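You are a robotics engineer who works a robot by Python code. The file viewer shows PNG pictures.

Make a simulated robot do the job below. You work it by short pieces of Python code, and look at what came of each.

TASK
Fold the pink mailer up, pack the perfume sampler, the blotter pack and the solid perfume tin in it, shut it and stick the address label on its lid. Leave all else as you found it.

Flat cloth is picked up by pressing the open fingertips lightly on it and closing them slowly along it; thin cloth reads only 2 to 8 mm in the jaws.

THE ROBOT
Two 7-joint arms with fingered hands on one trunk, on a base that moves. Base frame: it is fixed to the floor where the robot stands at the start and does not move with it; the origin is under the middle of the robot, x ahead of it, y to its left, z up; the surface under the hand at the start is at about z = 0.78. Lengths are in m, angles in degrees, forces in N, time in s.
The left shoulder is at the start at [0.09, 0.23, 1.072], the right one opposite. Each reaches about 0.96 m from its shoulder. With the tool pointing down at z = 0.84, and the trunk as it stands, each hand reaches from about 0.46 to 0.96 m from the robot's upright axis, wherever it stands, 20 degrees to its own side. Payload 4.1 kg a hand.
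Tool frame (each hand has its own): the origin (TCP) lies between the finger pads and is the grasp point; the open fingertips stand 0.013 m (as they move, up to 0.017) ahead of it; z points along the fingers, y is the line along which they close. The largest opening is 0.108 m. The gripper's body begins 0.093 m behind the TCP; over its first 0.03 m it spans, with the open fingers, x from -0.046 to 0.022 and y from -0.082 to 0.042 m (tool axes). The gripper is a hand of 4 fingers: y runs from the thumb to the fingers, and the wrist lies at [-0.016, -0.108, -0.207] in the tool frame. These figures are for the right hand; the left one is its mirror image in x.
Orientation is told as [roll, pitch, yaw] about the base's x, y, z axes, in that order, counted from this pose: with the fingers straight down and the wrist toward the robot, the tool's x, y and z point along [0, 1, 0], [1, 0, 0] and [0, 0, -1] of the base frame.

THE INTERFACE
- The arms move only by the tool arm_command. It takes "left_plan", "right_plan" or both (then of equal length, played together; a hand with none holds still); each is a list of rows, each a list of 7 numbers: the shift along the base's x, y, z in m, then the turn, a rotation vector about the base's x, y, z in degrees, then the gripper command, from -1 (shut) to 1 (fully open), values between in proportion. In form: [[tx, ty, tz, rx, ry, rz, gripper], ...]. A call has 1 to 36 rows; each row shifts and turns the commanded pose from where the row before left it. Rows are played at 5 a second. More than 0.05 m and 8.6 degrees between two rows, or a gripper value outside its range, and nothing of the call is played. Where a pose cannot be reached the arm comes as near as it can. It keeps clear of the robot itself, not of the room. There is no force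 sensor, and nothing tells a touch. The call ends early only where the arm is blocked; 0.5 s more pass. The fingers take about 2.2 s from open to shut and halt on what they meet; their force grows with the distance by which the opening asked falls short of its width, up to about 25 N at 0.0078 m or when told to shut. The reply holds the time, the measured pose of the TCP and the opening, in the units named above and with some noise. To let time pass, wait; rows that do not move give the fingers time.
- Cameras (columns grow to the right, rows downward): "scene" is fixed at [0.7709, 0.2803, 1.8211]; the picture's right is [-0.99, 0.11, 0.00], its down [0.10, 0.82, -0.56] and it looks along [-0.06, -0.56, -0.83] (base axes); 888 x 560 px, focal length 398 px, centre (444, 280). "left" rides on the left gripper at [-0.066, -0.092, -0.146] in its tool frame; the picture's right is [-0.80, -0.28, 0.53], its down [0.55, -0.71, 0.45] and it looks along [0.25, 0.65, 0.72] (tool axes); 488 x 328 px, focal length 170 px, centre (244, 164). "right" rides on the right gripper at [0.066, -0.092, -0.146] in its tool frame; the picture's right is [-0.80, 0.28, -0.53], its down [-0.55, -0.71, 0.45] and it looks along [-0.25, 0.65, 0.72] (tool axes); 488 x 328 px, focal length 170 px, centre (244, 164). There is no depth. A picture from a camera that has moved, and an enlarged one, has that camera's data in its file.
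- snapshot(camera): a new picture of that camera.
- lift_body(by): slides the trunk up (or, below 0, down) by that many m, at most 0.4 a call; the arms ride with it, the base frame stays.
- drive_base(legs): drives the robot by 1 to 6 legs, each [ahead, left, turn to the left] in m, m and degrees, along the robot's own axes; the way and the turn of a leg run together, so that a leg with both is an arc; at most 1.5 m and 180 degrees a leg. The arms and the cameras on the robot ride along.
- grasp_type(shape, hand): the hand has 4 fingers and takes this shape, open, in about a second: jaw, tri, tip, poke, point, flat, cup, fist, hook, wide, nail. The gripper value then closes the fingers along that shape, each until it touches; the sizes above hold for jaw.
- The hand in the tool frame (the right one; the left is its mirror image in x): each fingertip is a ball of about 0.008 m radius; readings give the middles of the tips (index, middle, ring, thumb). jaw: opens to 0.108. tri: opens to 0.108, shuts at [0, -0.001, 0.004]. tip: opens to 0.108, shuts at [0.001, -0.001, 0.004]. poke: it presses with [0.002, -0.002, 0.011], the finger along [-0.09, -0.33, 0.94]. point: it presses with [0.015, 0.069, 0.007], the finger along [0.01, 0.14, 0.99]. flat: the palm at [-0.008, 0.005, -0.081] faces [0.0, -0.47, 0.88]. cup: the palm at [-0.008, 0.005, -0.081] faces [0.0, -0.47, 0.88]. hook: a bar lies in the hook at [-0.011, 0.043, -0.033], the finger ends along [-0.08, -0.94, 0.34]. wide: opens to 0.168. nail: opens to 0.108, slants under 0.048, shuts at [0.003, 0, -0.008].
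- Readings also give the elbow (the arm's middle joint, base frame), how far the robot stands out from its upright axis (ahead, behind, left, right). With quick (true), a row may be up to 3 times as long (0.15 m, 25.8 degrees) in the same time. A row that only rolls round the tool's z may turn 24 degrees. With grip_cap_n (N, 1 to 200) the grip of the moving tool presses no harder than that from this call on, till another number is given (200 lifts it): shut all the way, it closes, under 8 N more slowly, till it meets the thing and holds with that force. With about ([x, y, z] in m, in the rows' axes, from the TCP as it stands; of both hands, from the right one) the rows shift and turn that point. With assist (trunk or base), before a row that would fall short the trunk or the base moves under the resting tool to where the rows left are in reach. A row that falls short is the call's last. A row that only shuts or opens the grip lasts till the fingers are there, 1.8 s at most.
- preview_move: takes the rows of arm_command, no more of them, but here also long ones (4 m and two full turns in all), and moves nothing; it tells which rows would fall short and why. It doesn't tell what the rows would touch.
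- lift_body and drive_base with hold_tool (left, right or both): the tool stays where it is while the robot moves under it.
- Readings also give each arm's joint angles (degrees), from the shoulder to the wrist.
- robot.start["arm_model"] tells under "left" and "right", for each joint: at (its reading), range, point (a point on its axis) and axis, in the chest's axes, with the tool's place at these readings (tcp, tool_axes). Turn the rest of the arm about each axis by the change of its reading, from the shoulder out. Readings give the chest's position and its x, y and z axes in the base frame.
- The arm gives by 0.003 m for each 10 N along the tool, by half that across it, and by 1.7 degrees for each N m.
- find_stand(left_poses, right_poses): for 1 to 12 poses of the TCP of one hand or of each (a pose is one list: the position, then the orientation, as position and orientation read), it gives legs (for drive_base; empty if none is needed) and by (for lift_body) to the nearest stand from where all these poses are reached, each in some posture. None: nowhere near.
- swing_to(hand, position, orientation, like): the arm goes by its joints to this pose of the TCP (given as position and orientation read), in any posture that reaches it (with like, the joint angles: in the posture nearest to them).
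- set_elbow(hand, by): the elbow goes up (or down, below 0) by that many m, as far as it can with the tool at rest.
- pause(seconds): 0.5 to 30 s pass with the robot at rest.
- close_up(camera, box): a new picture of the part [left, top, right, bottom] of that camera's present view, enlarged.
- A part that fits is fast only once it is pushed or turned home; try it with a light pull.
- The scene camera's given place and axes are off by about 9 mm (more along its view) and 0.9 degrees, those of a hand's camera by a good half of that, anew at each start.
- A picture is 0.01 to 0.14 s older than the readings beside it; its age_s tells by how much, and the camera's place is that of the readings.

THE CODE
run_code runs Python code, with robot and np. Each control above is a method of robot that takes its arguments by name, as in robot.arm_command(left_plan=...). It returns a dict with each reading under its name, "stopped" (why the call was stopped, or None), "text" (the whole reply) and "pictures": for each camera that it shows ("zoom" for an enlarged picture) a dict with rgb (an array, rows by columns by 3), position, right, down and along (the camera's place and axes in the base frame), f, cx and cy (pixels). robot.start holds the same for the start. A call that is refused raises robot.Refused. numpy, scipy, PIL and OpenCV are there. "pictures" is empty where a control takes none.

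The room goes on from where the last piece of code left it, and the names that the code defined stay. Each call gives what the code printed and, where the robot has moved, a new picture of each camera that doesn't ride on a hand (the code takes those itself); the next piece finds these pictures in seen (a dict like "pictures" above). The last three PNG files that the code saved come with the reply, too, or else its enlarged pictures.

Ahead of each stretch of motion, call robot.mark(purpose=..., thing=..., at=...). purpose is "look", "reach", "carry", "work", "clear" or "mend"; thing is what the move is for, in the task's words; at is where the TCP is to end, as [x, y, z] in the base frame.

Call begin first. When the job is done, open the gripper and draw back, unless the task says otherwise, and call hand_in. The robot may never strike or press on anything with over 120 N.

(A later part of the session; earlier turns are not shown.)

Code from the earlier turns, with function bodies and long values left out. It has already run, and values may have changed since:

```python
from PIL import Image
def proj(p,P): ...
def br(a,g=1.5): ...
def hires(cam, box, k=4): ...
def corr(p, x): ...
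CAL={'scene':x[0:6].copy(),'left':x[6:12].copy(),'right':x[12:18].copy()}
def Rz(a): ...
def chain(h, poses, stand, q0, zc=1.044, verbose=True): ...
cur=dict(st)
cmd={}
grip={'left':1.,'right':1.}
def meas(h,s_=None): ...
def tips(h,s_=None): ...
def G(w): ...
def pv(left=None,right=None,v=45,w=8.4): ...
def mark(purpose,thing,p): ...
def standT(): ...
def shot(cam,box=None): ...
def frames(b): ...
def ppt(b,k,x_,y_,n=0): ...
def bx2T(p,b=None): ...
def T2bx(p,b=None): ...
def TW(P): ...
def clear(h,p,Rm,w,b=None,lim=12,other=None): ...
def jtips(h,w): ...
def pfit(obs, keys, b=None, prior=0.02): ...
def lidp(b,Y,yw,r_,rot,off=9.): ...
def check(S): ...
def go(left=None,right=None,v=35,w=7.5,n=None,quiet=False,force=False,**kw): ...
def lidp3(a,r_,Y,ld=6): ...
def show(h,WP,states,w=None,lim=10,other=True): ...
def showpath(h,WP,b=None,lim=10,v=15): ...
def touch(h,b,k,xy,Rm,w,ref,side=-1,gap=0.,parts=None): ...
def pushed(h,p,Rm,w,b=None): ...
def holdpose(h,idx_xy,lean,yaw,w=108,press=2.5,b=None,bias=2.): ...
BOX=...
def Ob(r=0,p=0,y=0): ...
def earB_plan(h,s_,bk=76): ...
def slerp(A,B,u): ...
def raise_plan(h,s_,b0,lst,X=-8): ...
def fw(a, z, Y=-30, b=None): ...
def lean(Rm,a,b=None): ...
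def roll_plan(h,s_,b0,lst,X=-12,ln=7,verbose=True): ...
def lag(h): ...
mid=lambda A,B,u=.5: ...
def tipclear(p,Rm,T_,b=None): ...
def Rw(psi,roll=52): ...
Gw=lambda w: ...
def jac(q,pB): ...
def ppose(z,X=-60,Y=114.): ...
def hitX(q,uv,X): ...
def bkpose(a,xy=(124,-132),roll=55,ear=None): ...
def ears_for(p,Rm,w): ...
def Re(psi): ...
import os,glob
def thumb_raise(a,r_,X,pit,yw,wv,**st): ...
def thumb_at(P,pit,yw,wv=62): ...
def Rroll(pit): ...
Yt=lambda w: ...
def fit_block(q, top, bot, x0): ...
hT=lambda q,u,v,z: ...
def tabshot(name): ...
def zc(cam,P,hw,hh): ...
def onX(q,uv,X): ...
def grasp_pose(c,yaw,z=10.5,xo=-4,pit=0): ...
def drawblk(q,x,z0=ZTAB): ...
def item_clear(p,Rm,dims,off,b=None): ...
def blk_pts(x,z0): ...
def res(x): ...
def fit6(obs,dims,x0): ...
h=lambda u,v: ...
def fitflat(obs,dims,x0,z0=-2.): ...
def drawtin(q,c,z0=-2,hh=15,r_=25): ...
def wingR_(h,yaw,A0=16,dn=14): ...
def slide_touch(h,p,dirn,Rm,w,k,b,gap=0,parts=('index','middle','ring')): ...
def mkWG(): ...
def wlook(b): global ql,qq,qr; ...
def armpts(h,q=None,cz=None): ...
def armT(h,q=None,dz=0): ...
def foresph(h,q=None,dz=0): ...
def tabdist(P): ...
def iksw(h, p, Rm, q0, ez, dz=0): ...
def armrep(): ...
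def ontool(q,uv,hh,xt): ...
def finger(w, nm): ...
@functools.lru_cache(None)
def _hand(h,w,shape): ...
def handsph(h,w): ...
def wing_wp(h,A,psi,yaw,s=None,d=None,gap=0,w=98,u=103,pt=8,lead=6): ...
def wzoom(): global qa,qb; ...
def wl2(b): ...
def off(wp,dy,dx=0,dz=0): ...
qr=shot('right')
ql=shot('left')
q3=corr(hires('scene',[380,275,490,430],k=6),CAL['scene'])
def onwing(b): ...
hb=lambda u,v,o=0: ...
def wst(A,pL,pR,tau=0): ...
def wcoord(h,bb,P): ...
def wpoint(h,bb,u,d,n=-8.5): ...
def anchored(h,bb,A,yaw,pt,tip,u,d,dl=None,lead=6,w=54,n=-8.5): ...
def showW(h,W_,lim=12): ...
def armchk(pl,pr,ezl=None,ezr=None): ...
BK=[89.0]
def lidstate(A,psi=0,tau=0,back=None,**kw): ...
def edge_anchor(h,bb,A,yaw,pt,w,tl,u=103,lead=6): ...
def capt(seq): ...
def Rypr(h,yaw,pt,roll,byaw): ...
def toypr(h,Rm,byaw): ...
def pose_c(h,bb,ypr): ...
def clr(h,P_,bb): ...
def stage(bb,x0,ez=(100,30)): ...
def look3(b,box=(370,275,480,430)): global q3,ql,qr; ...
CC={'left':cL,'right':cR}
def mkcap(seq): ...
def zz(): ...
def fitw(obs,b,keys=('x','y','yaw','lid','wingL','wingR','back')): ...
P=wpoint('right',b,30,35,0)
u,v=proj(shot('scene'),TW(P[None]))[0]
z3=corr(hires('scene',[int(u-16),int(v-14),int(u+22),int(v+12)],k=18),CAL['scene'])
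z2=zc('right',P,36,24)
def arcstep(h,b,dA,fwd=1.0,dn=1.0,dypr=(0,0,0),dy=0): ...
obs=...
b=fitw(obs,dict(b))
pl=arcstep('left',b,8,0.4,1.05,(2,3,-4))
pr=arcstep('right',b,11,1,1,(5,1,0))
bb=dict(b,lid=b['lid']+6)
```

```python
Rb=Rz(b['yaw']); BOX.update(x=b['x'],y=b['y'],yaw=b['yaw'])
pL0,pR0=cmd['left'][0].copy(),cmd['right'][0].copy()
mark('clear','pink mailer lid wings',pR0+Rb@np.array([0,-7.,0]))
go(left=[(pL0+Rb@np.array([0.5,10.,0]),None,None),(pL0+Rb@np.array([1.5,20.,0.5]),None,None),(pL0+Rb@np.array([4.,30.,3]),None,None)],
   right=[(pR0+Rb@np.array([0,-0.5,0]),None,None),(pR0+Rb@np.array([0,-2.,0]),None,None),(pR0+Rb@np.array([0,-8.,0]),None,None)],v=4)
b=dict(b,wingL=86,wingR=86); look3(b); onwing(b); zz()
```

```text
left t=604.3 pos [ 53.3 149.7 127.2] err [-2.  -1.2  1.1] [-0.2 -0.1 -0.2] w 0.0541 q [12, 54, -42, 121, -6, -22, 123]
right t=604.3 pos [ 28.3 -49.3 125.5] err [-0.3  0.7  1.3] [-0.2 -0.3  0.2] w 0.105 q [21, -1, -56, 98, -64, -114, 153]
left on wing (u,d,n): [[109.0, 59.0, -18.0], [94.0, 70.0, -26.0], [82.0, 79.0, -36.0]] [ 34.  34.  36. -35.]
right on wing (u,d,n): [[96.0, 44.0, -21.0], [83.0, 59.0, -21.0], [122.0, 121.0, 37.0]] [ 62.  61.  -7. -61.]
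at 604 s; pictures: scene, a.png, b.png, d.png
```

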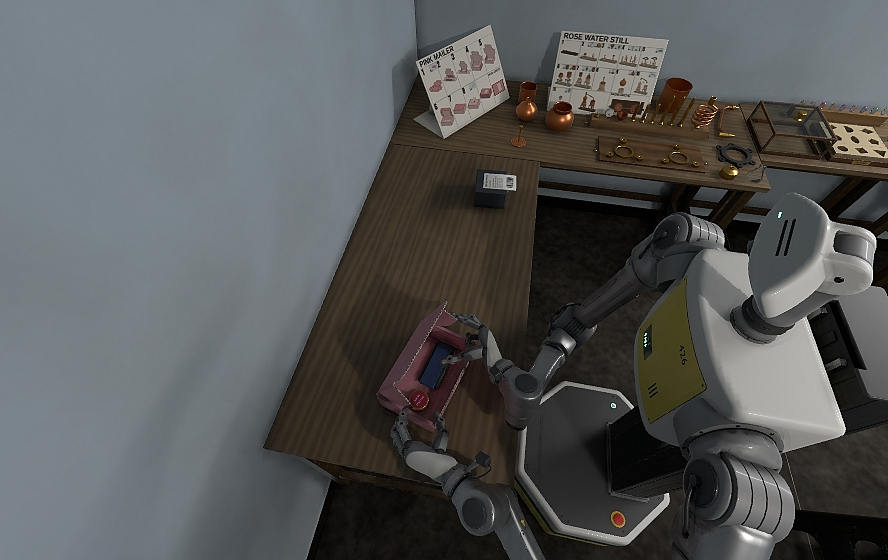

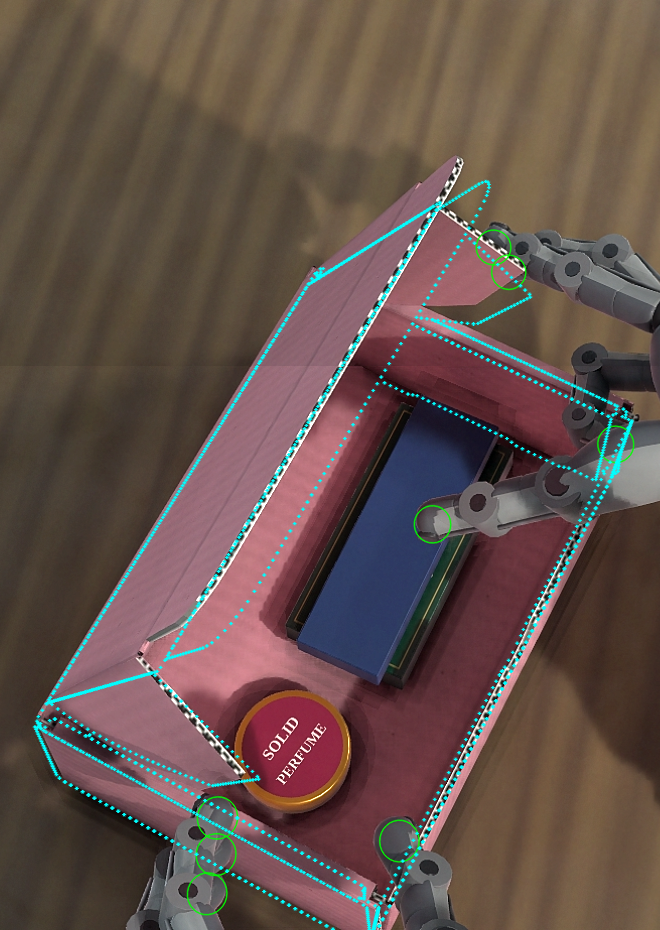

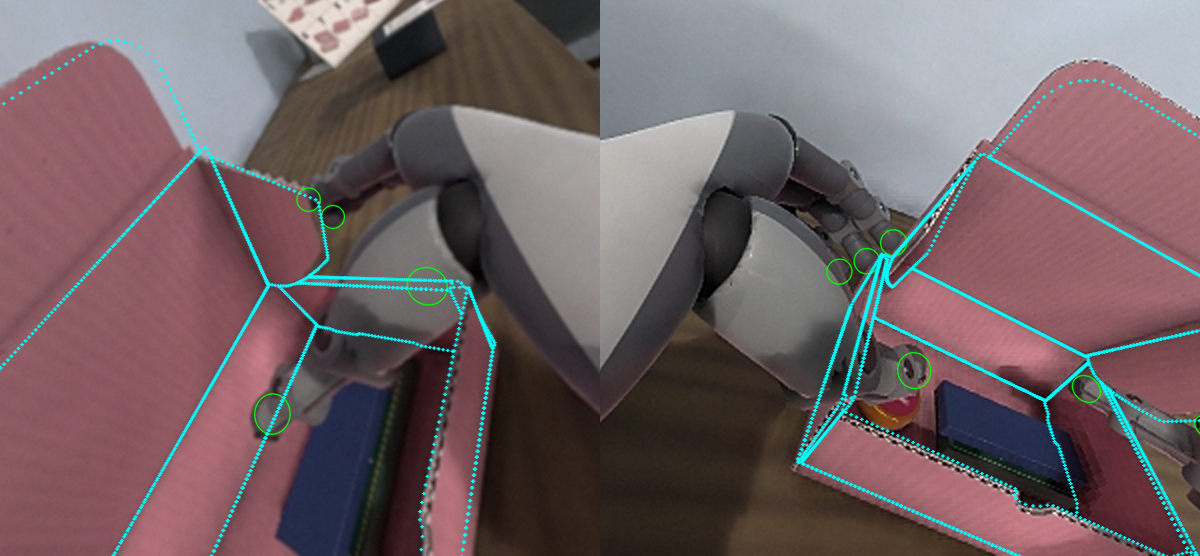

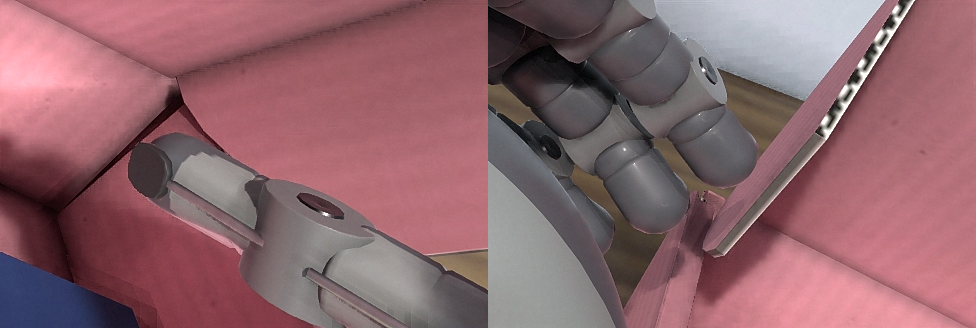

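```python
obs=[(qr,'lid',(297,-110),hb(191,148)),(ql,'lid',(297,110),hb(984,140,600)),(ql,'wingL',(268.2,171.2),hb(935,224,600)),
(q3,'wingL',(268.2,171.2),(243,775)),(q3,'wingR',(268.2,-171.2),(524,269)),(q3,'wingR',(213,-171.2),(474,305)),(q3,'lid',(297,110),(139,653)),(q3,'lid',(297,-110),(419,184)),(q3,'back',(147.5,118),(41,719)),(q3,'back',(147.5,-118),(310,268)),(q3,'front',(-147,-118),(636,414))]
b=fitw(obs,dict(b)); look3(b)
print(clear('right',*meas('right'),108,b,14),'|',clear('left',*meas('left'),54,b,14))
z2=zc('right',tips('right')[0],36,24); z1=zc('right',wpoint('right',b,12,18,0),30,20); Image.fromarray(np.hstack([br(z2['rgb'],2.0),br(z1['rgb'],2.0)])).save('d.png')
P=wpoint('right',b,90,50,0); u,v=proj(shot('scene'),TW(P[None]))[0]; z3=corr(hires('scene',[int(u-22),int(v-16),int(u+22),int(v+14)],k=16),CAL['scene']); Image.fromarray(br(z3['rgb'],2.0)).save('c.png'); os.utime('a.png')
```

```text
{'x': 70.2, 'y': 16.0, 'yaw': -15.8, 'lid': 26.2, 'wingL': 81.1, 'wingR': 82.2, 'back': 87.0} res mm [3.  2.1 5.4 1.2 1.4 0.4 1.2 1.4 1.2 2.5 1.3]
A 23.1
left on wing (u,d,n): [[103.0, 67.0, -13.0], [88.0, 78.0, -20.0], [75.0, 86.0, -30.0]] [ 34.  34.  36. -35.]
right on wing (u,d,n): [[93.0, 54.0, -16.0], [78.0, 68.0, -15.0], [112.0, 128.0, 48.0]] [ 62.  61.  -7. -61.]
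index/wingR 4 | index/wingL 7
at 604 s; pictures: d.png, a.png, c.png
```

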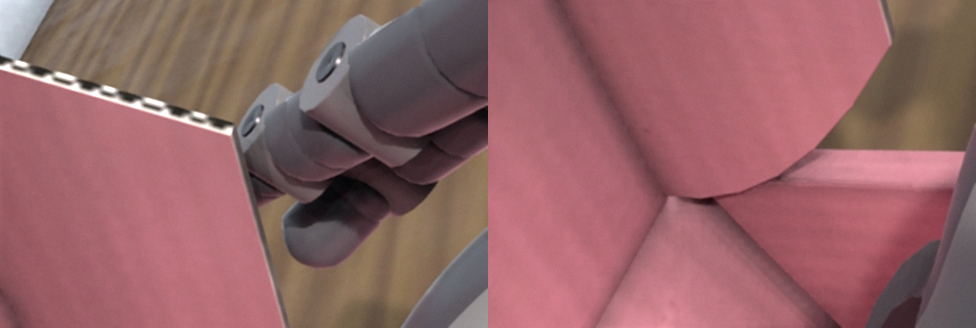

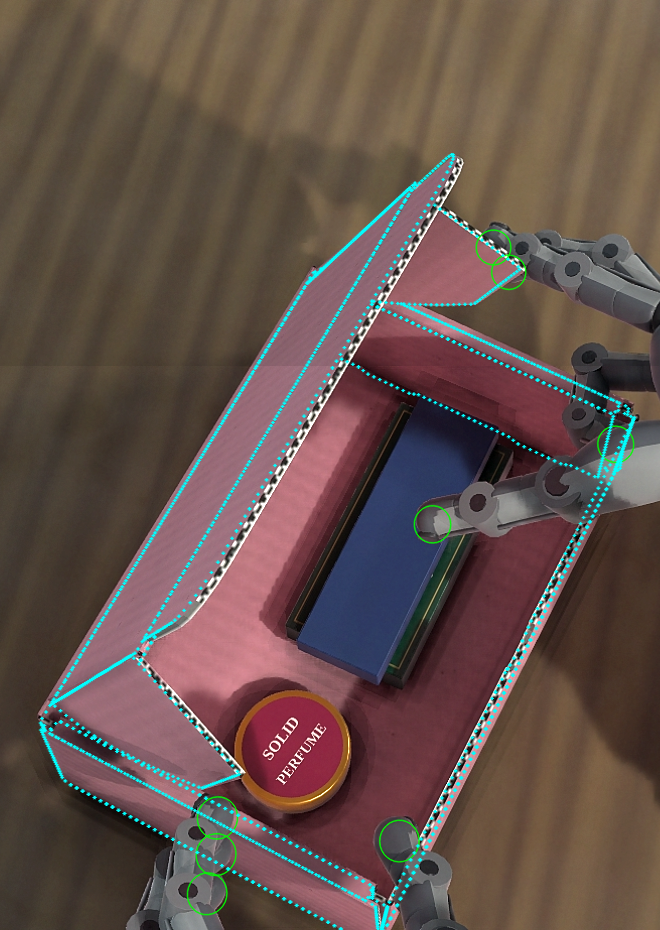

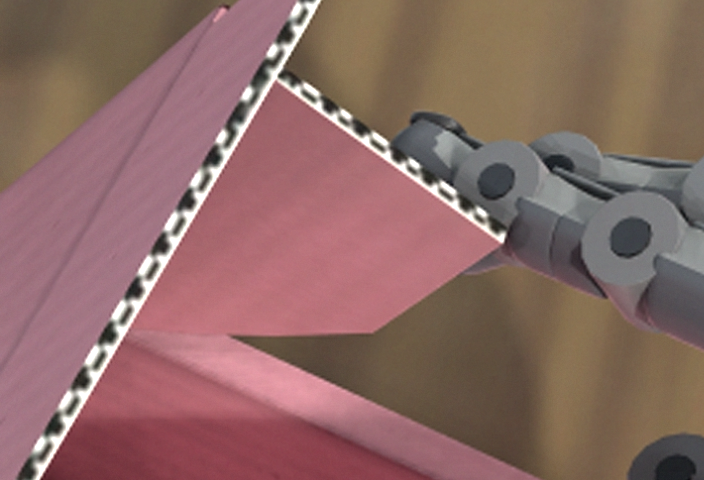

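```python
BOX.update(x=b['x'],y=b['y'],yaw=b['yaw']); B0=dict(BOX); BK[0]=88; Wd={'left':54,'right':54}
def hold(A,psi,u,d,n,yl,yr,yaw=None,dx=0):
    BOX.update(B0)
    if yaw is not None: BOX['yaw']=yaw
    BOX['x']+=dx; bb=wst(A,psi,psi); CC['left']=CC['right']=np.array([u,d,n]); o=(pose_c('left',bb,yl),pose_c('right',bb,yr),bb); BOX.update(B0); return o
H=[hold(23,82,117,30,-14,(46,24,9),(35,22,9)),hold(23,97,117,28,-8.5,(46,24,9),(35,22,9)),
   hold(33,97,117,28,-8.5,(44,24,9),(35,23,9),-13),hold(43,97,117,28,-8.5,(42,26,9),(35,25,9),-9),hold(52,97,117,28,-8.5,(40,29,9),(35,28,9),-5)]
for pl,pr,bb in H:
    print(np.round(pl[0]),np.round(pr[0]),clear('right',pr[0],pr[1],54,bb,20,other=(pl[0],pl[1],54)),'|',clear('left',pl[0],pl[1],54,bb,20),'\n     ',armchk(pl,pr,ezl=110,ezr=35))
# mid waypoint for the right hand, well off the wing
Rm=slerp(cmd['right'][1],H[0][1][1],0.5); MR=(wpoint('right',b,105,43,-21)-Rm@jtips('right',80)[0],Rm,G(80))
Rm=slerp(cmd['left'][1],H[0][0][1],0.5); ML=(wpoint('left',b,110,50,-16)-Rm@jtips('left',54)[0],Rm,G(54))
showpath('right',[MR,H[0][1]],b,lim=8,v=8); print(); showpath('left',[ML,H[0][0]],b,lim=8,v=8)
```

```text
[ 79. 130. 155.] [ 23. -81. 155.] index/wingR 6 | index/wingL 6 
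      qR [15, 15, -55, 121, -55, -92, 135] qL [13, 42, -37, 124, -7, -40, 118] table 101 71 each other 157
[ 75. 118. 155.] [ 26. -69. 154.] index/wingR 0 | index/wingL 0 
      qR [16, 13, -56, 119, -55, -93, 135] qL [14, 42, -40, 125, -9, -41, 120] table 98 68 each other 134
[ 55. 121. 141.] [ 14. -67. 141.] index/wingR 0 | index/wingL 0 
      qR [14, 16, -58, 120, -54, -91, 136] qL [13, 43, -44, 126, -21, -46, 130] table 86 73 each other 137
[ 35. 120. 125.] [  7. -69. 124.] index/wingR 0 | index/wingL 0 
      qR [12, 19, -58, 122, -52, -87, 136] qL [13, 43, -51, 128, -29, -56, 137] table 75 78 each other 136
[ 19. 118. 109.] [  4. -73. 108.] index/wingR 0 | index/wingL 0, ring/earFL 17, ring/sideL 15, ring/stripL 15, ring/innerL 19 
      qR [10, 20, -56, 123, -49, -83, 132] qL [15, 43, -58, 129, -33, -68, 141] table 73 80 each other 129
5 [ 23. -81. 155.] index/wingR 6

0 [ 59. 148. 131.] index/wingL 7
1 [ 63. 145. 137.] index/wingL 7
2 [ 67. 142. 142.] index/wingL 8
3 [ 71. 138. 146.] index/wingL 7
4 [ 75. 134. 151.] index/wingL 6
5 [ 79. 130. 155.] index/wingL 5
at 604 s; pictures: none, as the robot has not moved
```

```python
mark('reach','pink mailer lid wings',H[0][1][0])
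go(left=[ML,H[0][0]],right=[MR,H[0][1]],v=8,w=5,n=8,quiet=True)
mark('work','pink mailer lid wings',H[1][1][0])
go(left=[H[1][0]],right=[H[1][1]],v=3)
b=H[1][2]; look3(b); onwing(b); armrep()
```

```text
left t=608.7 pos [ 74.6 118.3 155.7] err [0.1 0.3 0.9] [ 0.2 -0.   0. ] w 0.0547 q [16, 45, -42, 125, -12, -41, 126]
right t=608.7 pos [ 23.8 -69.2 154.6] err [-1.9 -0.5  0.1] [0.2 0.  0.2] w 0.0557 q [16, 14, -56, 120, -56, -93, 135]
left on wing (u,d,n): [[117.0, 27.0, -9.0], [103.0, 37.0, -17.0], [91.0, 44.0, -29.0]] [ 35.  34.  36. -35.]
right on wing (u,d,n): [[118.0, 27.0, -12.0], [104.0, 38.0, -17.0], [137.0, 109.0, -33.0]] [ 37.  35.  -8. -34.]
elbows [-336.  487.  127.] [-329. -299.   35.] table 103 69 each other 141
at 609 s; pictures: scene, a.png, b.png
```

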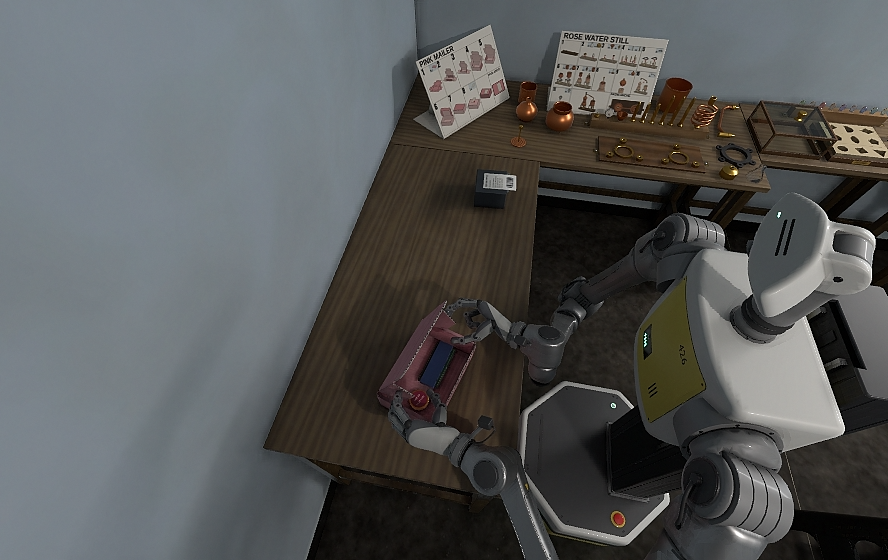

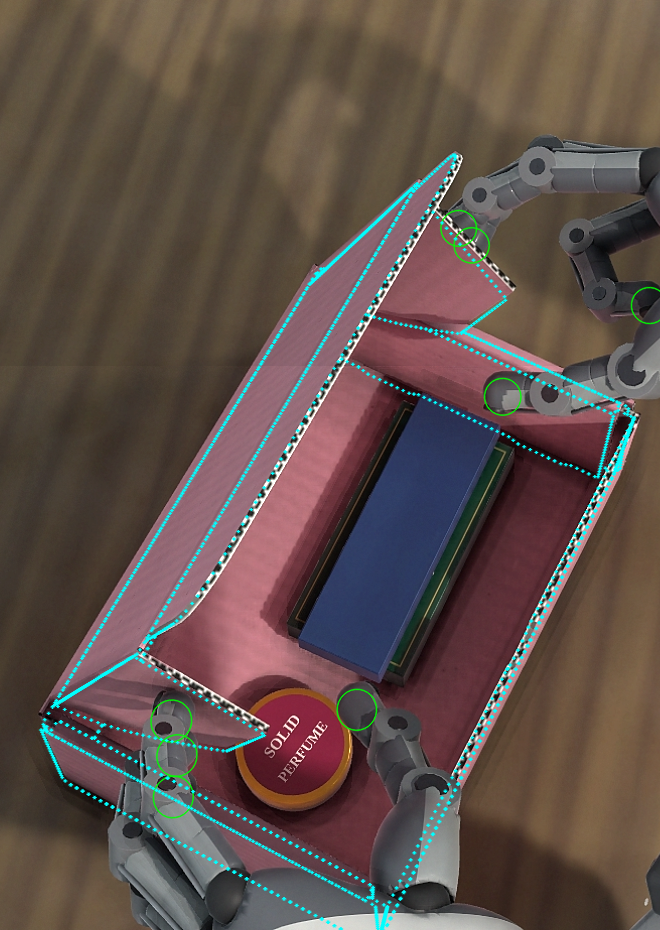

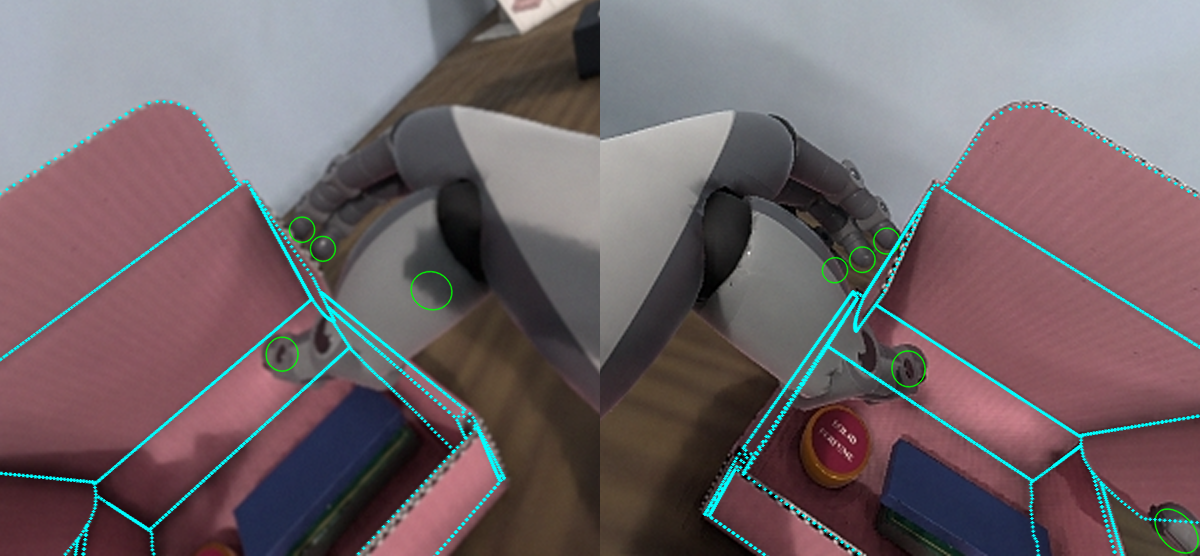

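```python
def inR(hh,dy): return (hh[0],off(hh[1],dy),hh[2])
H2=[inR(H[2],1.5),inR(H[3],1.5),inR(H[4],1.5)]
mark('work','pink mailer lid',H2[1][1][0])
go(left=[H2[0][0],H2[1][0]],right=[H2[0][1],H2[1][1]],v=6,w=3)
b=H2[1][2]; look3(b); onwing(b); armrep()
```

```text
left t=611.6 pos [ 34.8 118.8 126.4] err [ 0.1 -1.6  1.8] [-0.  -0.3  0.1] w 0.054 q [8, 37, -44, 129, -27, -54, 127]
right t=611.6 pos [  5.7 -68.1 126.9] err [-1.5 -0.4  2.5] [0.  0.  0.4] w 0.0541 q [12, 19, -59, 123, -52, -88, 135]
left on wing (u,d,n): [[118.0, 28.0, -7.0], [109.0, 40.0, -16.0], [101.0, 52.0, -28.0]] [ 34.  34.  36. -35.]
right on wing (u,d,n): [[120.0, 27.0, -7.0], [111.0, 40.0, -16.0], [169.0, 93.0, -30.0]] [ 34.  35.  -8. -34.]
elbows [-384.  452.   83.] [-350. -331.   35.] table 83 82 each other 122
at 612 s; pictures: scene, a.png, b.png
```

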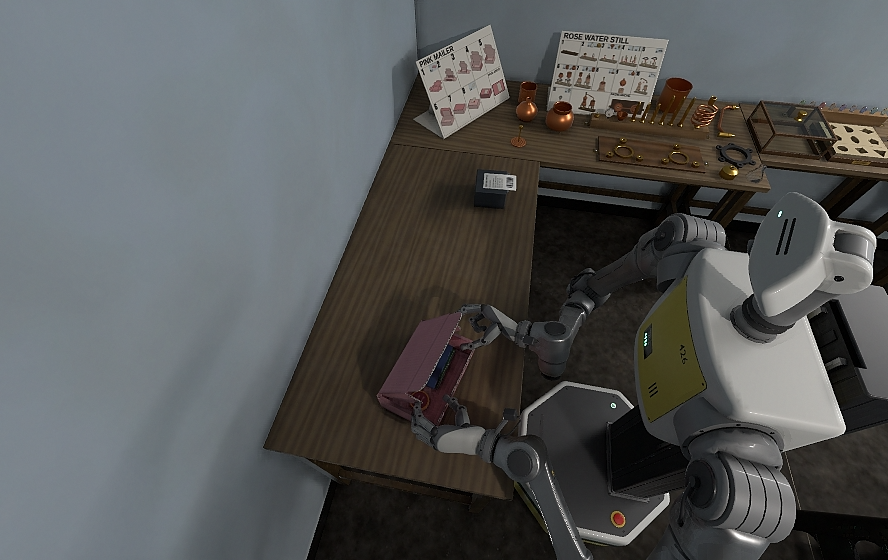

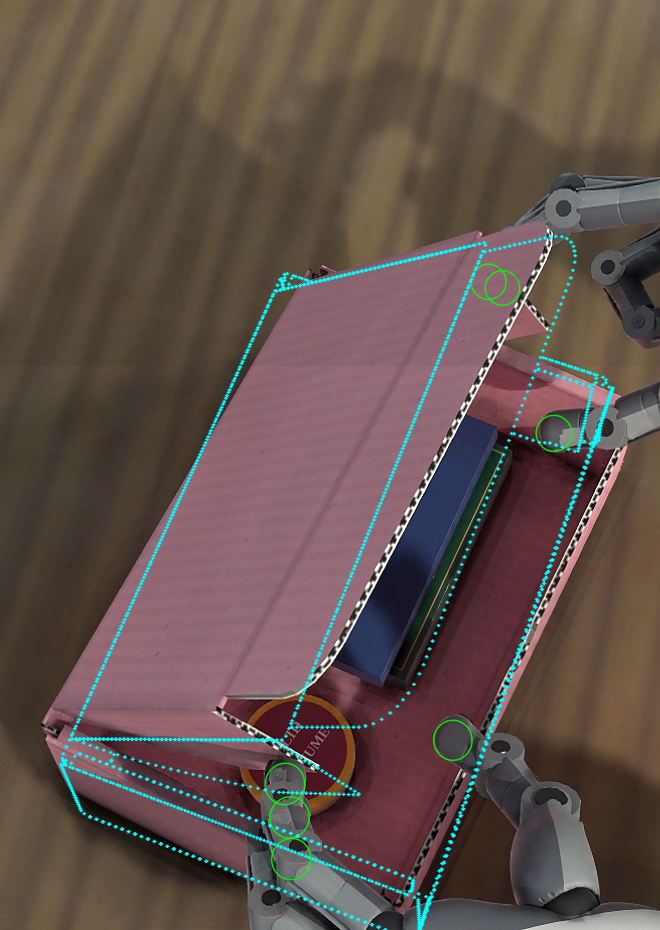

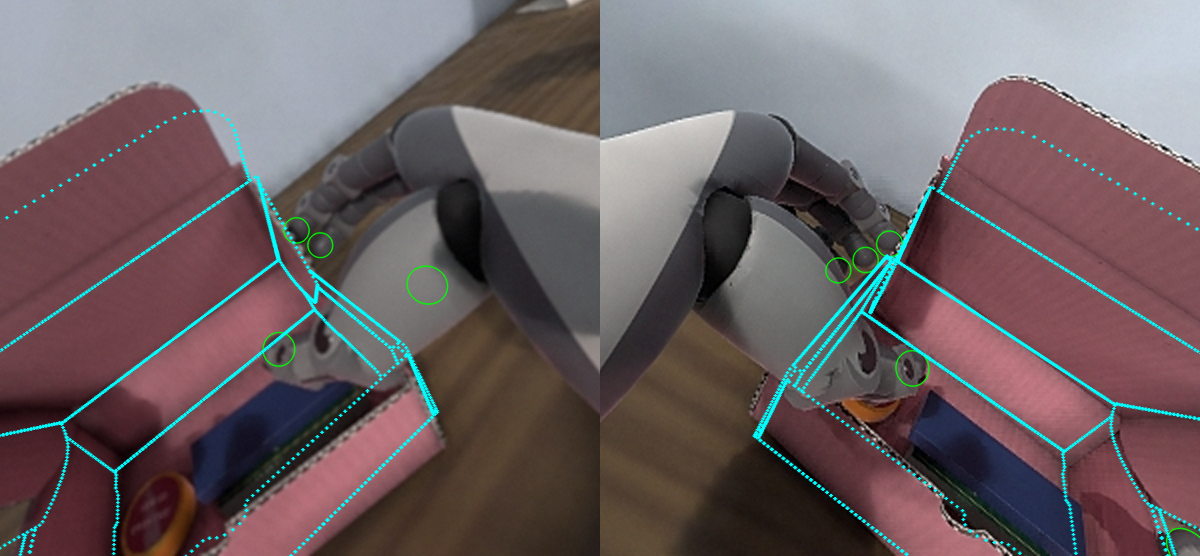

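```python
obs=[(qr,'lid',(297,-110),hb(239,158)),(ql,'lid',(297,110),hb(943,156,600)),(qr,'front',(-147,-118),hb(412,375)),
(q3,'wingL',(268.2,171.2),(318,769)),(q3,'wingR',(268.2,-171.2),(550,330)),(q3,'lid',(297,110),(215,709)),(q3,'lid',(297,-110),(481,231)),(q3,'back',(147.5,118),(44,728)),(q3,'back',(147.5,-118),(310,268))]
b=fitw(obs,dict(b,yaw=-15.5,lid=39)); look3(b)
```

```text
{'x': 71.9, 'y': 16.3, 'yaw': -14.8, 'lid': 37.0, 'wingL': 100.7, 'wingR': 89.8, 'back': 89.2} res mm [1.6 4.2 2.6 0.4 1.5 1.  0.7 0.6 2.4]
A 36.2
left on wing (u,d,n): [[120.0, 50.0, -10.0], [110.0, 62.0, -19.0], [102.0, 73.0, -31.0]] [ 34.  34.  36. -35.]
right on wing (u,d,n): [[109.0, 32.0, -6.0], [98.0, 44.0, -14.0], [148.0, 105.0, -29.0]] [ 34.  35.  -8. -34.]
at 612 s; pictures: a.png, b.png
```

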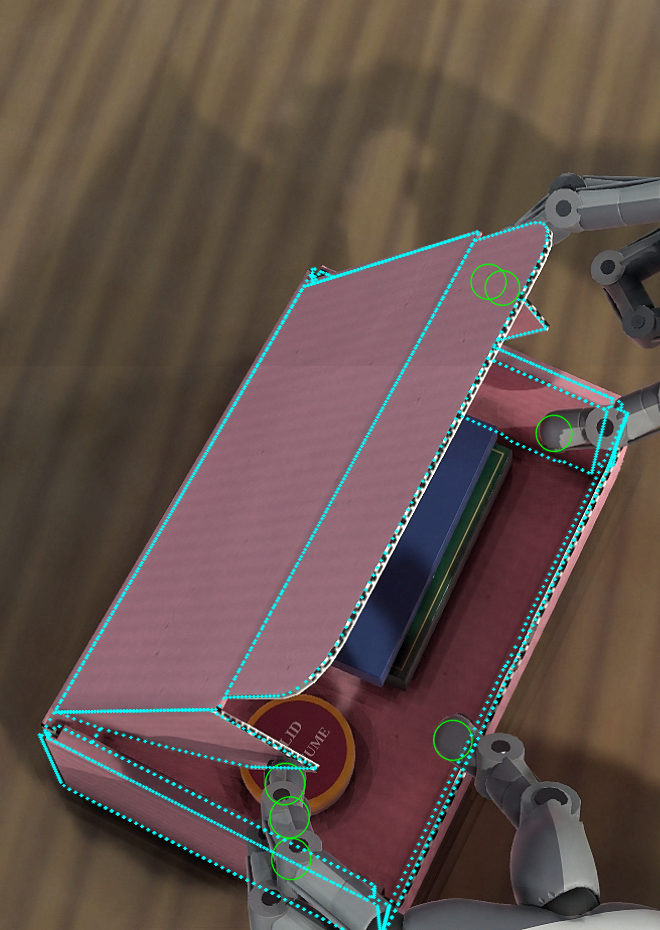

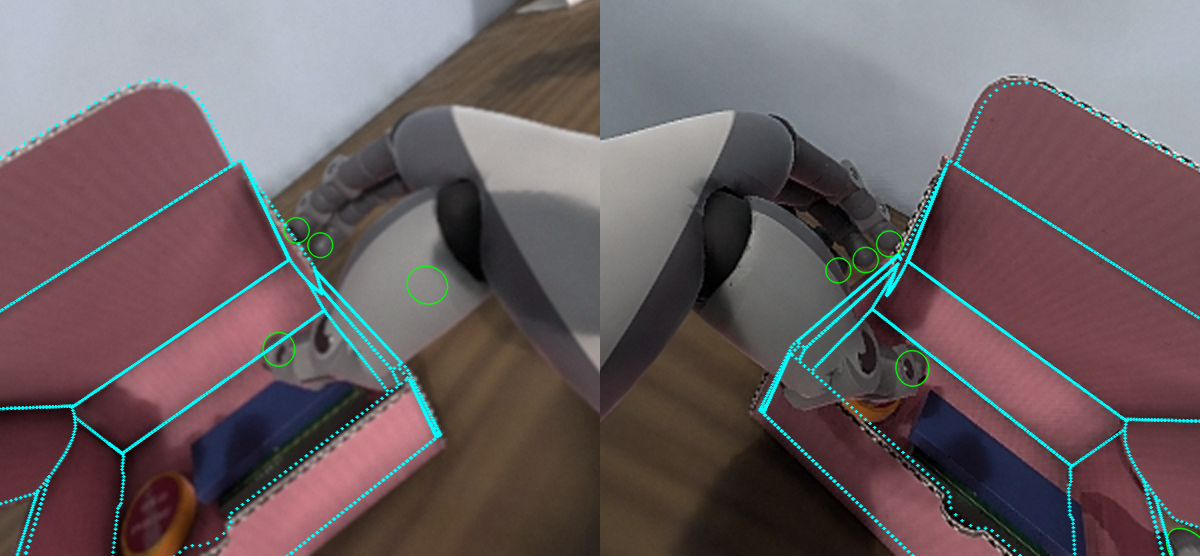

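```python
BOX.update(x=b['x'],y=b['y'],yaw=b['yaw']); B0=dict(BOX); BK[0]=89
def tst(A,tau,psi=87): return wst(A,psi,psi,tau)
def tpoint(bb,s,Y,n=-9.5):
    F_=frames(bb)['tuck']; return F_[0]@np.array([297+s,Y,n])+F_[1]
def thumb_pose(A,tau,s,pit,w,Y=0,gap=0,yaw=0):
    bb=tst(A,tau); Rm=Ob(0,pit,yaw); return (tpoint(bb,s,Y,-9.5-gap)-Rm@jtips('right',w)[3],Rm,G(w)),bb
bb=tst(37,0); print(np.round(T2bx(tpoint(bb,50,0,0))),np.round(T2bx(tpoint(bb,50,0))))
# left prop
def prop_pose(ypr,u=106,d=71,n=5,A=37):
    bb=tst(A,0); Rm=Rypr('left',*ypr,BOX['yaw']); return (wpoint('left',bb,u,d,n)-Rm@jtips('left',54)[0],Rm,G(54))
print(np.round(toypr('left',cmd['left'][1],BOX['yaw'])))
PP=prop_pose((56,28,9)); print(np.round(PP[0]),clear('left',PP[0],PP[1],54,tst(37,0),20),'|',clear('left',PP[0],PP[1],54,tst(37,90),25))
TH=[thumb_pose(33,0,52,0,60,gap=10),thumb_pose(37,0,52,0,60),thumb_pose(37,22,51,-2,60),thumb_pose(37,45,49,-4,60),thumb_pose(37,68,47,-7,60),thumb_pose(37,90,46,-9,60)]
for (p_,R_,g),bb in TH: print(np.round(p_),clear('right',p_,R_,60,bb,15,other=(PP[0],PP[1],54)))
```

```text
[-43.   0. 229.] [-35.  -0. 235.]
[36. 26.  9.]
[ 24. 132. 101.] index/wingL -0, ring/earFL 9, ring/sideL 6, ring/stripL 6, ring/innerL 10 | thumb/front 24, index/wingL -0, ring/earFL 9, ring/sideL 6, ring/stripL 6, ring/innerL 10
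[ 93.  14. 252.] thumb/tuck 10
[ 74.  19. 239.] thumb/tuck 0
[ 59.  23. 227.] thumb/tuck 0
[ 51.  25. 211.] thumb/tuck 0
[ 50.  26. 193.] thumb/tuck 0
[ 55.  24. 177.] index/lid 11, thumb/tuck 1
at 612 s; pictures: none, as the robot has not moved
```

```python
Rb=Rz(BOX['yaw']); PP=prop_pose((56,31,6),u=111); print(np.round(PP[0]),clear('left',PP[0],PP[1],54,tst(37,0),20),'|',clear('left',PP[0],PP[1],54,tst(37,90),25))
PL=[(cmd['left'][0]+Rb@np.array([0,19.,0]),None,None),prop_pose((50,29,7),u=113,d=72,n=-17),PP]
showpath('left',PL,tst(34,0,86),lim=7,v=10)
print([np.round(T2bx(t_)).tolist() for t_ in tips('right')])
R0_=cmd['right'][1]; R1_=TH[0][0][1]; p0=cmd['right'][0]
PR=[(p0+Rb@np.array([-4,-14.,0]),None,None),(p0+Rb@np.array([-32,-52.,8]),slerp(R0_,R1_,0.08),None),(p0+Rb@np.array([-30,-95.,70]),slerp(R0_,R1_,0.35),None),(bx2T(np.array([-20,-140.,285])),slerp(R0_,R1_,0.68),G(60)),(bx2T(np.array([18,-60.,290])),slerp(R0_,R1_,0.92),G(60)),TH[0][0]]
print('right'); showpath('right',PR,tst(33,0,86),lim=20,v=20)
print(np.degrees(np.arccos((np.trace(R0_.T@R1_)-1)/2)))
pv(right=PR,v=30,w=7.5)
```

```text
[ 20. 132. 107.] index/wingL -0, ring/earFL 13, ring/sideL 10, ring/stripL 10, ring/innerL 14 | index/wingL -0, ring/earFL 13, ring/sideL 10, ring/stripL 10, ring/innerL 14
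0 [ 37. 129. 125.] index/wingL -2
1 [ 39. 138. 125.] index/wingL 7
6 [ 20. 132. 107.] index/wingL 5
[[-13.0, -116.0, 138.0], [-17.0, -124.0, 122.0], [-95.0, -139.0, 128.0], [-64.0, -73.0, 118.0]]
right
0 [ -4. -83. 125.] index/wingR 12
18 [ 83. -18. 272.] thumb/tuck 20
19 [ 88.  -2. 262.] thumb/tuck 15
20 [ 93.  14. 252.] thumb/tuck 10
75.23300022926718
15 rows: right hand would fall short: row 5, 6, 7, 8, 9 (row 5: joint 4 at its end (1 is at the shoulder); short by 0.025 m and 7.0 degrees; another posture of the arm reaches the last pose; with assist the robot looks for a place from which the rows are in reach)
right fingertips at the last pose, as now bent (base frame): [[0.828, -0.125, 1.032], [0.819, -0.141, 1.032], [0.773, -0.132, 1.096], [0.764, -0.097, 1.034]]
at 612 s; pictures: scene
```

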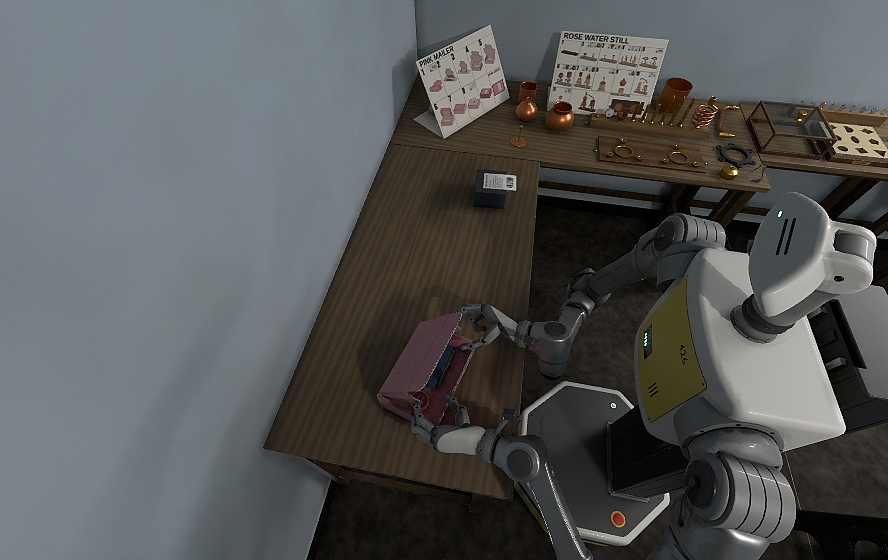

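```python
PR=[(p0+Rb@np.array([-3,-14.,0]),None,None),(p0+Rb@np.array([-8,-62.,6]),slerp(R0_,R1_,0.05),None),(bx2T(np.array([15,-178.,180])),slerp(R0_,R1_,0.3),None),(bx2T(np.array([50,-150.,250])),slerp(R0_,R1_,0.62),G(60)),(bx2T(np.array([50,-70.,268])),slerp(R0_,R1_,0.9),G(60)),TH[0][0]]
showpath('right',PR,tst(33,0,86),lim=22,v=20)
pv(right=PR,v=30,w=7.5)
q_=chain('right',[(str(i),w_[0],w_[1] if w_[1] is not None else R0_) for i,w_ in enumerate(PR+[t_[0] for t_ in TH[1:]])],standT(),cur['right_joint angles'],zc=cur['chest position'][2])
```

```text
0 [ -1. -85. 125.] index/wingR 14
18 [ 96.  -5. 256.] thumb/tuck 18
19 [ 93.  14. 252.] thumb/tuck 10
14 rows: every row is in reach
right fingertips at the last pose, as now bent (base frame): [[0.828, -0.125, 1.032], [0.819, -0.14, 1.032], [0.773, -0.133, 1.096], [0.764, -0.097, 1.034]]
0          [ -6   0 -41 122 -59 -64 116] err 0.000 0.0 margin 21 elbow [-472 -218   10] wrist [-226  -75  182]
1          [ -9   3 -37 130 -51 -64 107] err 0.000 0.0 margin 13 elbow [-491 -241   11] wrist [-241 -125  197]
2          [ 12   6 -26 135 -26 -88  78] err 0.000 0.0 margin 8 elbow [-348 -261   25] wrist [-165 -174  291]
3          [  37    4  -17  128  -12 -113   56] err 0.010 2.6 margin 2 elbow [-196 -227  104] wrist [ -85 -156  414]
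4          [  51  -20   -2  106  -34 -113   24] err 0.011 2.8 margin 2 elbow [-184  -61  173] wrist [-23 -62 466]
5          [  52  -21  -10   96  -33 -113   29] err 0.028 4.7 margin 2 elbow [-185  -51  181] wrist [ -9  16 458]
6          [  49  -21  -14   99  -35 -113   30] err 0.036 5.8 margin 2 elbow [-197  -54  164] wrist [-26  17 443]
7          [  45  -21  -18  102  -36 -113   31] err 0.031 5.0 margin 2 elbow [-213  -58  147] wrist [-48  25 426]
8          [  40  -21  -23  104  -37 -113   33] err 0.018 3.0 margin 2 elbow [-230  -61  130] wrist [-67  34 406]
9          [  37  -19  -29  105  -35 -113   38] err 0.004 1.0 margin 2 elbow [-239  -75  115] wrist [-82  44 385]
10         [  36  -14  -34  106  -31 -113   44] err 0.000 0.1 margin 2 elbow [-233 -105  105] wrist [-84  44 365]
at 612 s; pictures: scene
```

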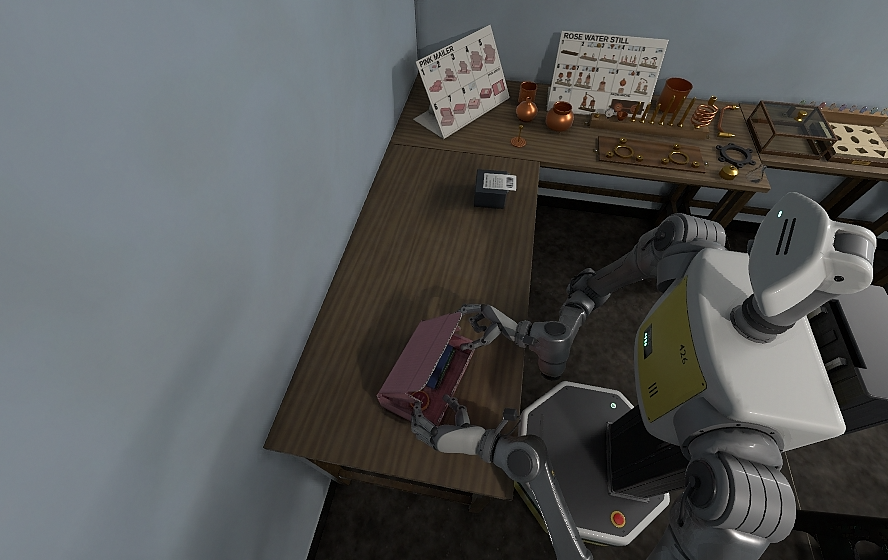

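```python
YW=18
TH=[thumb_pose(33,0,52,-6,60,gap=10,yaw=YW),thumb_pose(37,0,52,-6,60,yaw=YW),thumb_pose(37,22,51,-6,60,yaw=YW),thumb_pose(37,45,49,-7,60,yaw=YW),thumb_pose(37,68,47,-8,60,yaw=YW),thumb_pose(37,90,46,-10,60,yaw=YW)]
R1_=TH[0][0][1]
PR=[(p0+Rb@np.array([-3,-14.,0]),None,None),(p0+Rb@np.array([-8,-62.,6]),slerp(R0_,R1_,0.05),None),(bx2T(np.array([15,-178.,180])),slerp(R0_,R1_,0.3),None),(bx2T(np.array([50,-150.,250])),slerp(R0_,R1_,0.62),G(60)),(bx2T(np.array([50,-60.,268])),slerp(R0_,R1_,0.9),G(60)),TH[0][0]]
showpath('right',PR,tst(33,0,86),lim=22,v=20)
for (p_,R_,g),bb in TH: print(np.round(p_),clear('right',p_,R_,60,bb,15,other=(PP[0],PP[1],54)))
CLs=[thumb_pose(A,105,44,4-(A-37),60,yaw=YW) for A in (38,50,60,71)]
for (p_,R_,g),bb in CLs: print(np.round(p_),clear('right',p_,R_,60,bb,15))
pv(right=PR+[t_[0] for t_ in TH[1:]+CLs],v=30,w=7.5)
```

```text
0 [ -1. -85. 125.] index/wingR 13
19 [ 96.   7. 259.] thumb/tuck 18
20 [ 93.  26. 256.] thumb/tuck 11
[ 93.  26. 256.] thumb/tuck 11
[ 74.  31. 243.] thumb/tuck 0
[ 59.  35. 230.] thumb/tuck 0
[ 51.  37. 212.] thumb/tuck 0
[ 50.  37. 194.] index/lid 10, thumb/tuck 0
[ 55.  36. 178.] index/lid 6, thumb/tuck 1
[ 62.  34. 159.] index/lid -4, thumb/tuck 1
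[ 46.  38. 138.] index/lid -3, thumb/tuck 1
[ 36.  40. 119.] index/lid -2, thumb/tuck 1
[29. 41. 96.] thumb/front 5, index/lid -0, thumb/tuck 1
24 rows: every row is in reach
right fingertips at the last pose, as now bent (base frame): [[0.774, -0.068, 0.894], [0.77, -0.085, 0.895], [0.699, -0.085, 0.929], [0.713, -0.064, 0.861]]
at 612 s; pictures: scene
```

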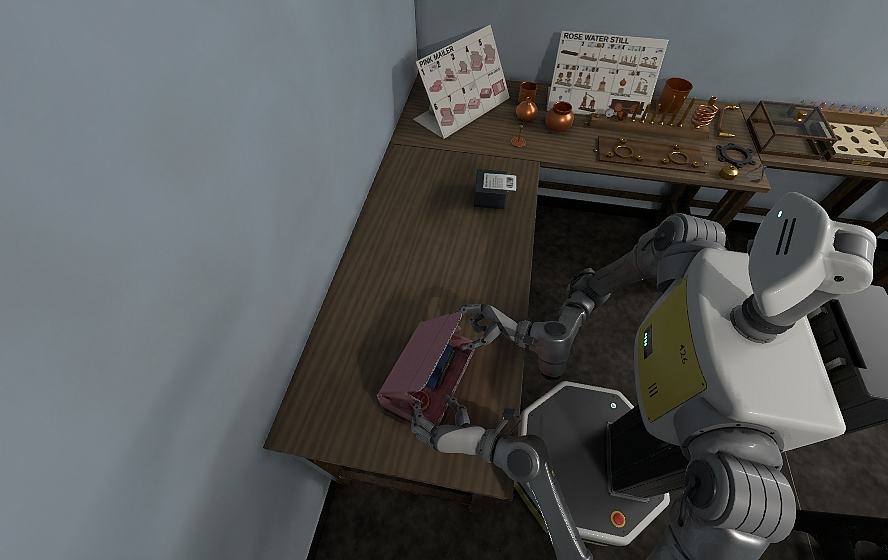

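```python
mark('clear','pink mailer lid wings',cmd['right'][0]+Rb@np.array([0,-3.,0]))
go(left=[(cmd['left'][0]+Rb@np.array([0,13.,0]),None,None)],right=[(cmd['right'][0]+Rb@np.array([0,-3.,0]),None,None)],v=5,quiet=True)
mark('reach','pink mailer tuck flap',TH[0][0][0])
PL=[(cmd['left'][0]+Rb@np.array([0,7.,0]),None,None),prop_pose((50,29,7),u=113,d=72,n=-17),PP]
go(left=PL,right=PR[:-1]+[TH[0][0]+(14,)],v=26,w=7)
b=tst(32,0,86); look3(b,(370,255,490,430)); onwing(b); armrep()
```

```text
left t=616.8 pos [ 20.3 130.1 107.9] err [ 0.  -1.6  1. ] [ 0.2 -0.4 -0.1] w 0.0542 q [13, 55, -47, 129, -8, -36, 123]
right t=616.8 pos [ 93.7  26.2 257.4] err [0.6 0.2 1.6] [-0.1  0.3 -0.1] w 0.0594 q [74, 30, -59, 118, 40, -104, 85]
left on wing (u,d,n): [[105.0, 78.0, 8.0], [94.0, 92.0, 0.0], [84.0, 102.0, -11.0]] [ 35.  34.  36. -35.]
right on wing (u,d,n): [[172.0, -87.0, 139.0], [169.0, -91.0, 122.0], [242.0, -83.0, 90.0]] [ 37.  38.  -8. -38.]
elbows [-364.  530.  162.] [ -63. -317.  335.] table 90 296 each other 260
at 617 s; pictures: scene, a.png, b.png
```

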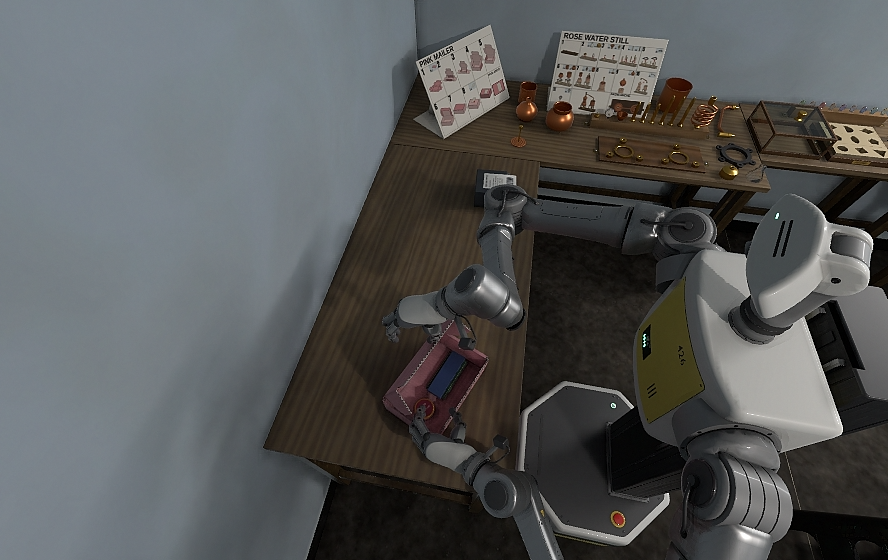

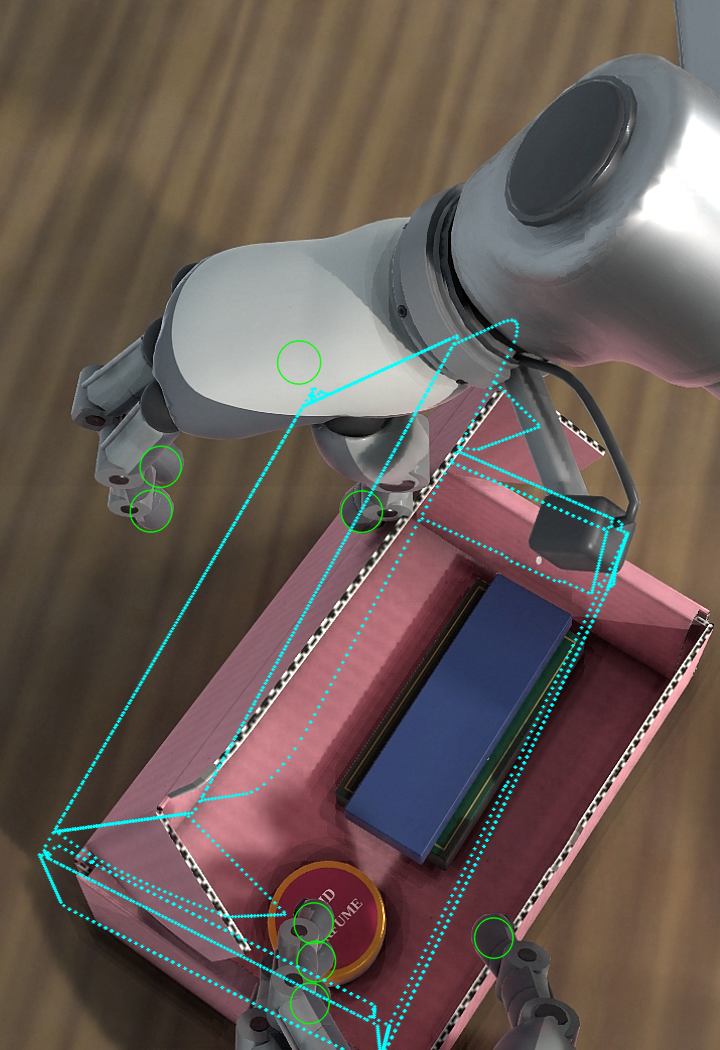

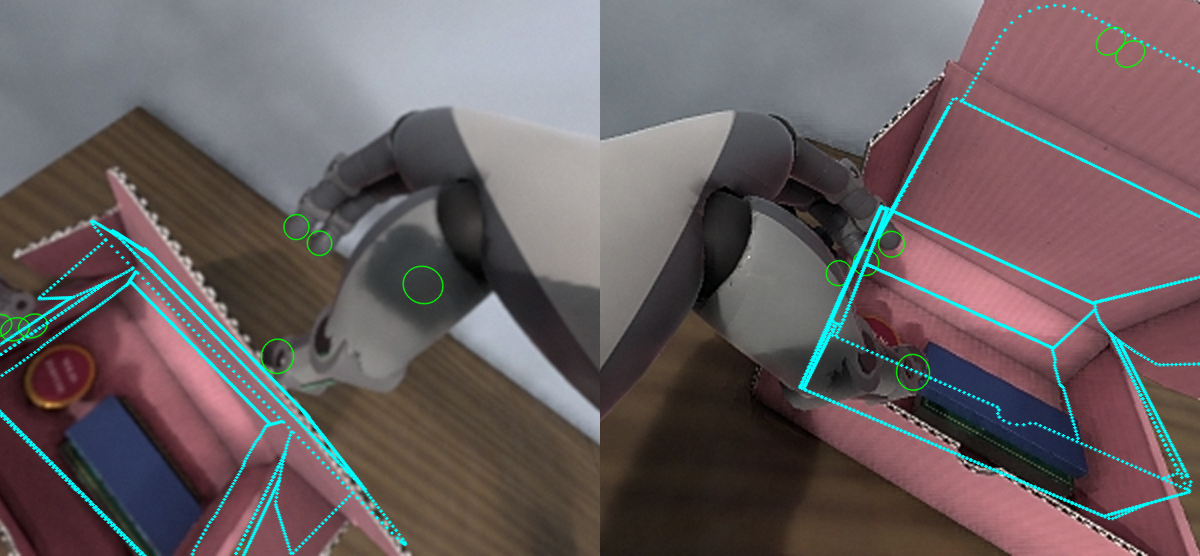

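```python
obs=[(ql,'lid',(297,110),hb(948,61,600)),(ql,'wingL',(268.2,171.2),hb(867,148,600)),(ql,'front',(-147,118),hb(756,375,600)),
(q3,'wingL',(268.2,171.2),(247,949)),(q3,'wingR',(268.2,-171.2),(605,453)),(q3,'lid',(297,110),(158,808)),(q3,'front',(-147,-118),(711,626)),(q3,'back',(147.5,118),(79,860))]
b=fitw(obs,dict(b,yaw=-22,x=40,y=35,lid=22,wingL=78,wingR=78)); look3(b,(370,270,500,450))
print(clear('right',*meas('right'),60,b,25),'|',clear('left',*meas('left'),54,b,20)); print(np.round(1000*np.array(cur['right_fingertips'])))
ims=[]
for P in (wpoint('right',b,10,18,0),):
    z1=zc('left',P,27,18); ims.append(br(z1['rgb'],2.0))
z2=zc('right',tips('right')[3],36,24); ims.append(br(z2['rgb'],2.0)); Image.fromarray(np.hstack(ims)).save('d.png')
```

```text
{'x': 32.1, 'y': 41.1, 'yaw': -21.5, 'lid': 31.6, 'wingL': 75.4, 'wingR': 80.5, 'back': 78.5} res mm [4.6 2.5 8.5 3.2 4.9 1.7 8.1 6.8]
A 20.1
left on wing (u,d,n): [[80.0, 72.0, 36.0], [67.0, 84.0, 31.0], [56.0, 96.0, 22.0]] [ 35.  34.  36. -35.]
right on wing (u,d,n): [[176.0, -90.0, 129.0], [173.0, -95.0, 112.0], [242.0, -72.0, 78.0]] [ 37.  38.  -8. -38.]
thumb/tuck -2 | index/wingL 14, ring/earFL 15, ring/sideL 11, ring/stripL 9, ring/innerL 9
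[[  9.  37.   4.]
 [ -9.  38.   5.]
 [-27.  -8. -60.]
 [ -4. -38.   3.]]
at 617 s; pictures: a.png, b.png, d.png
```

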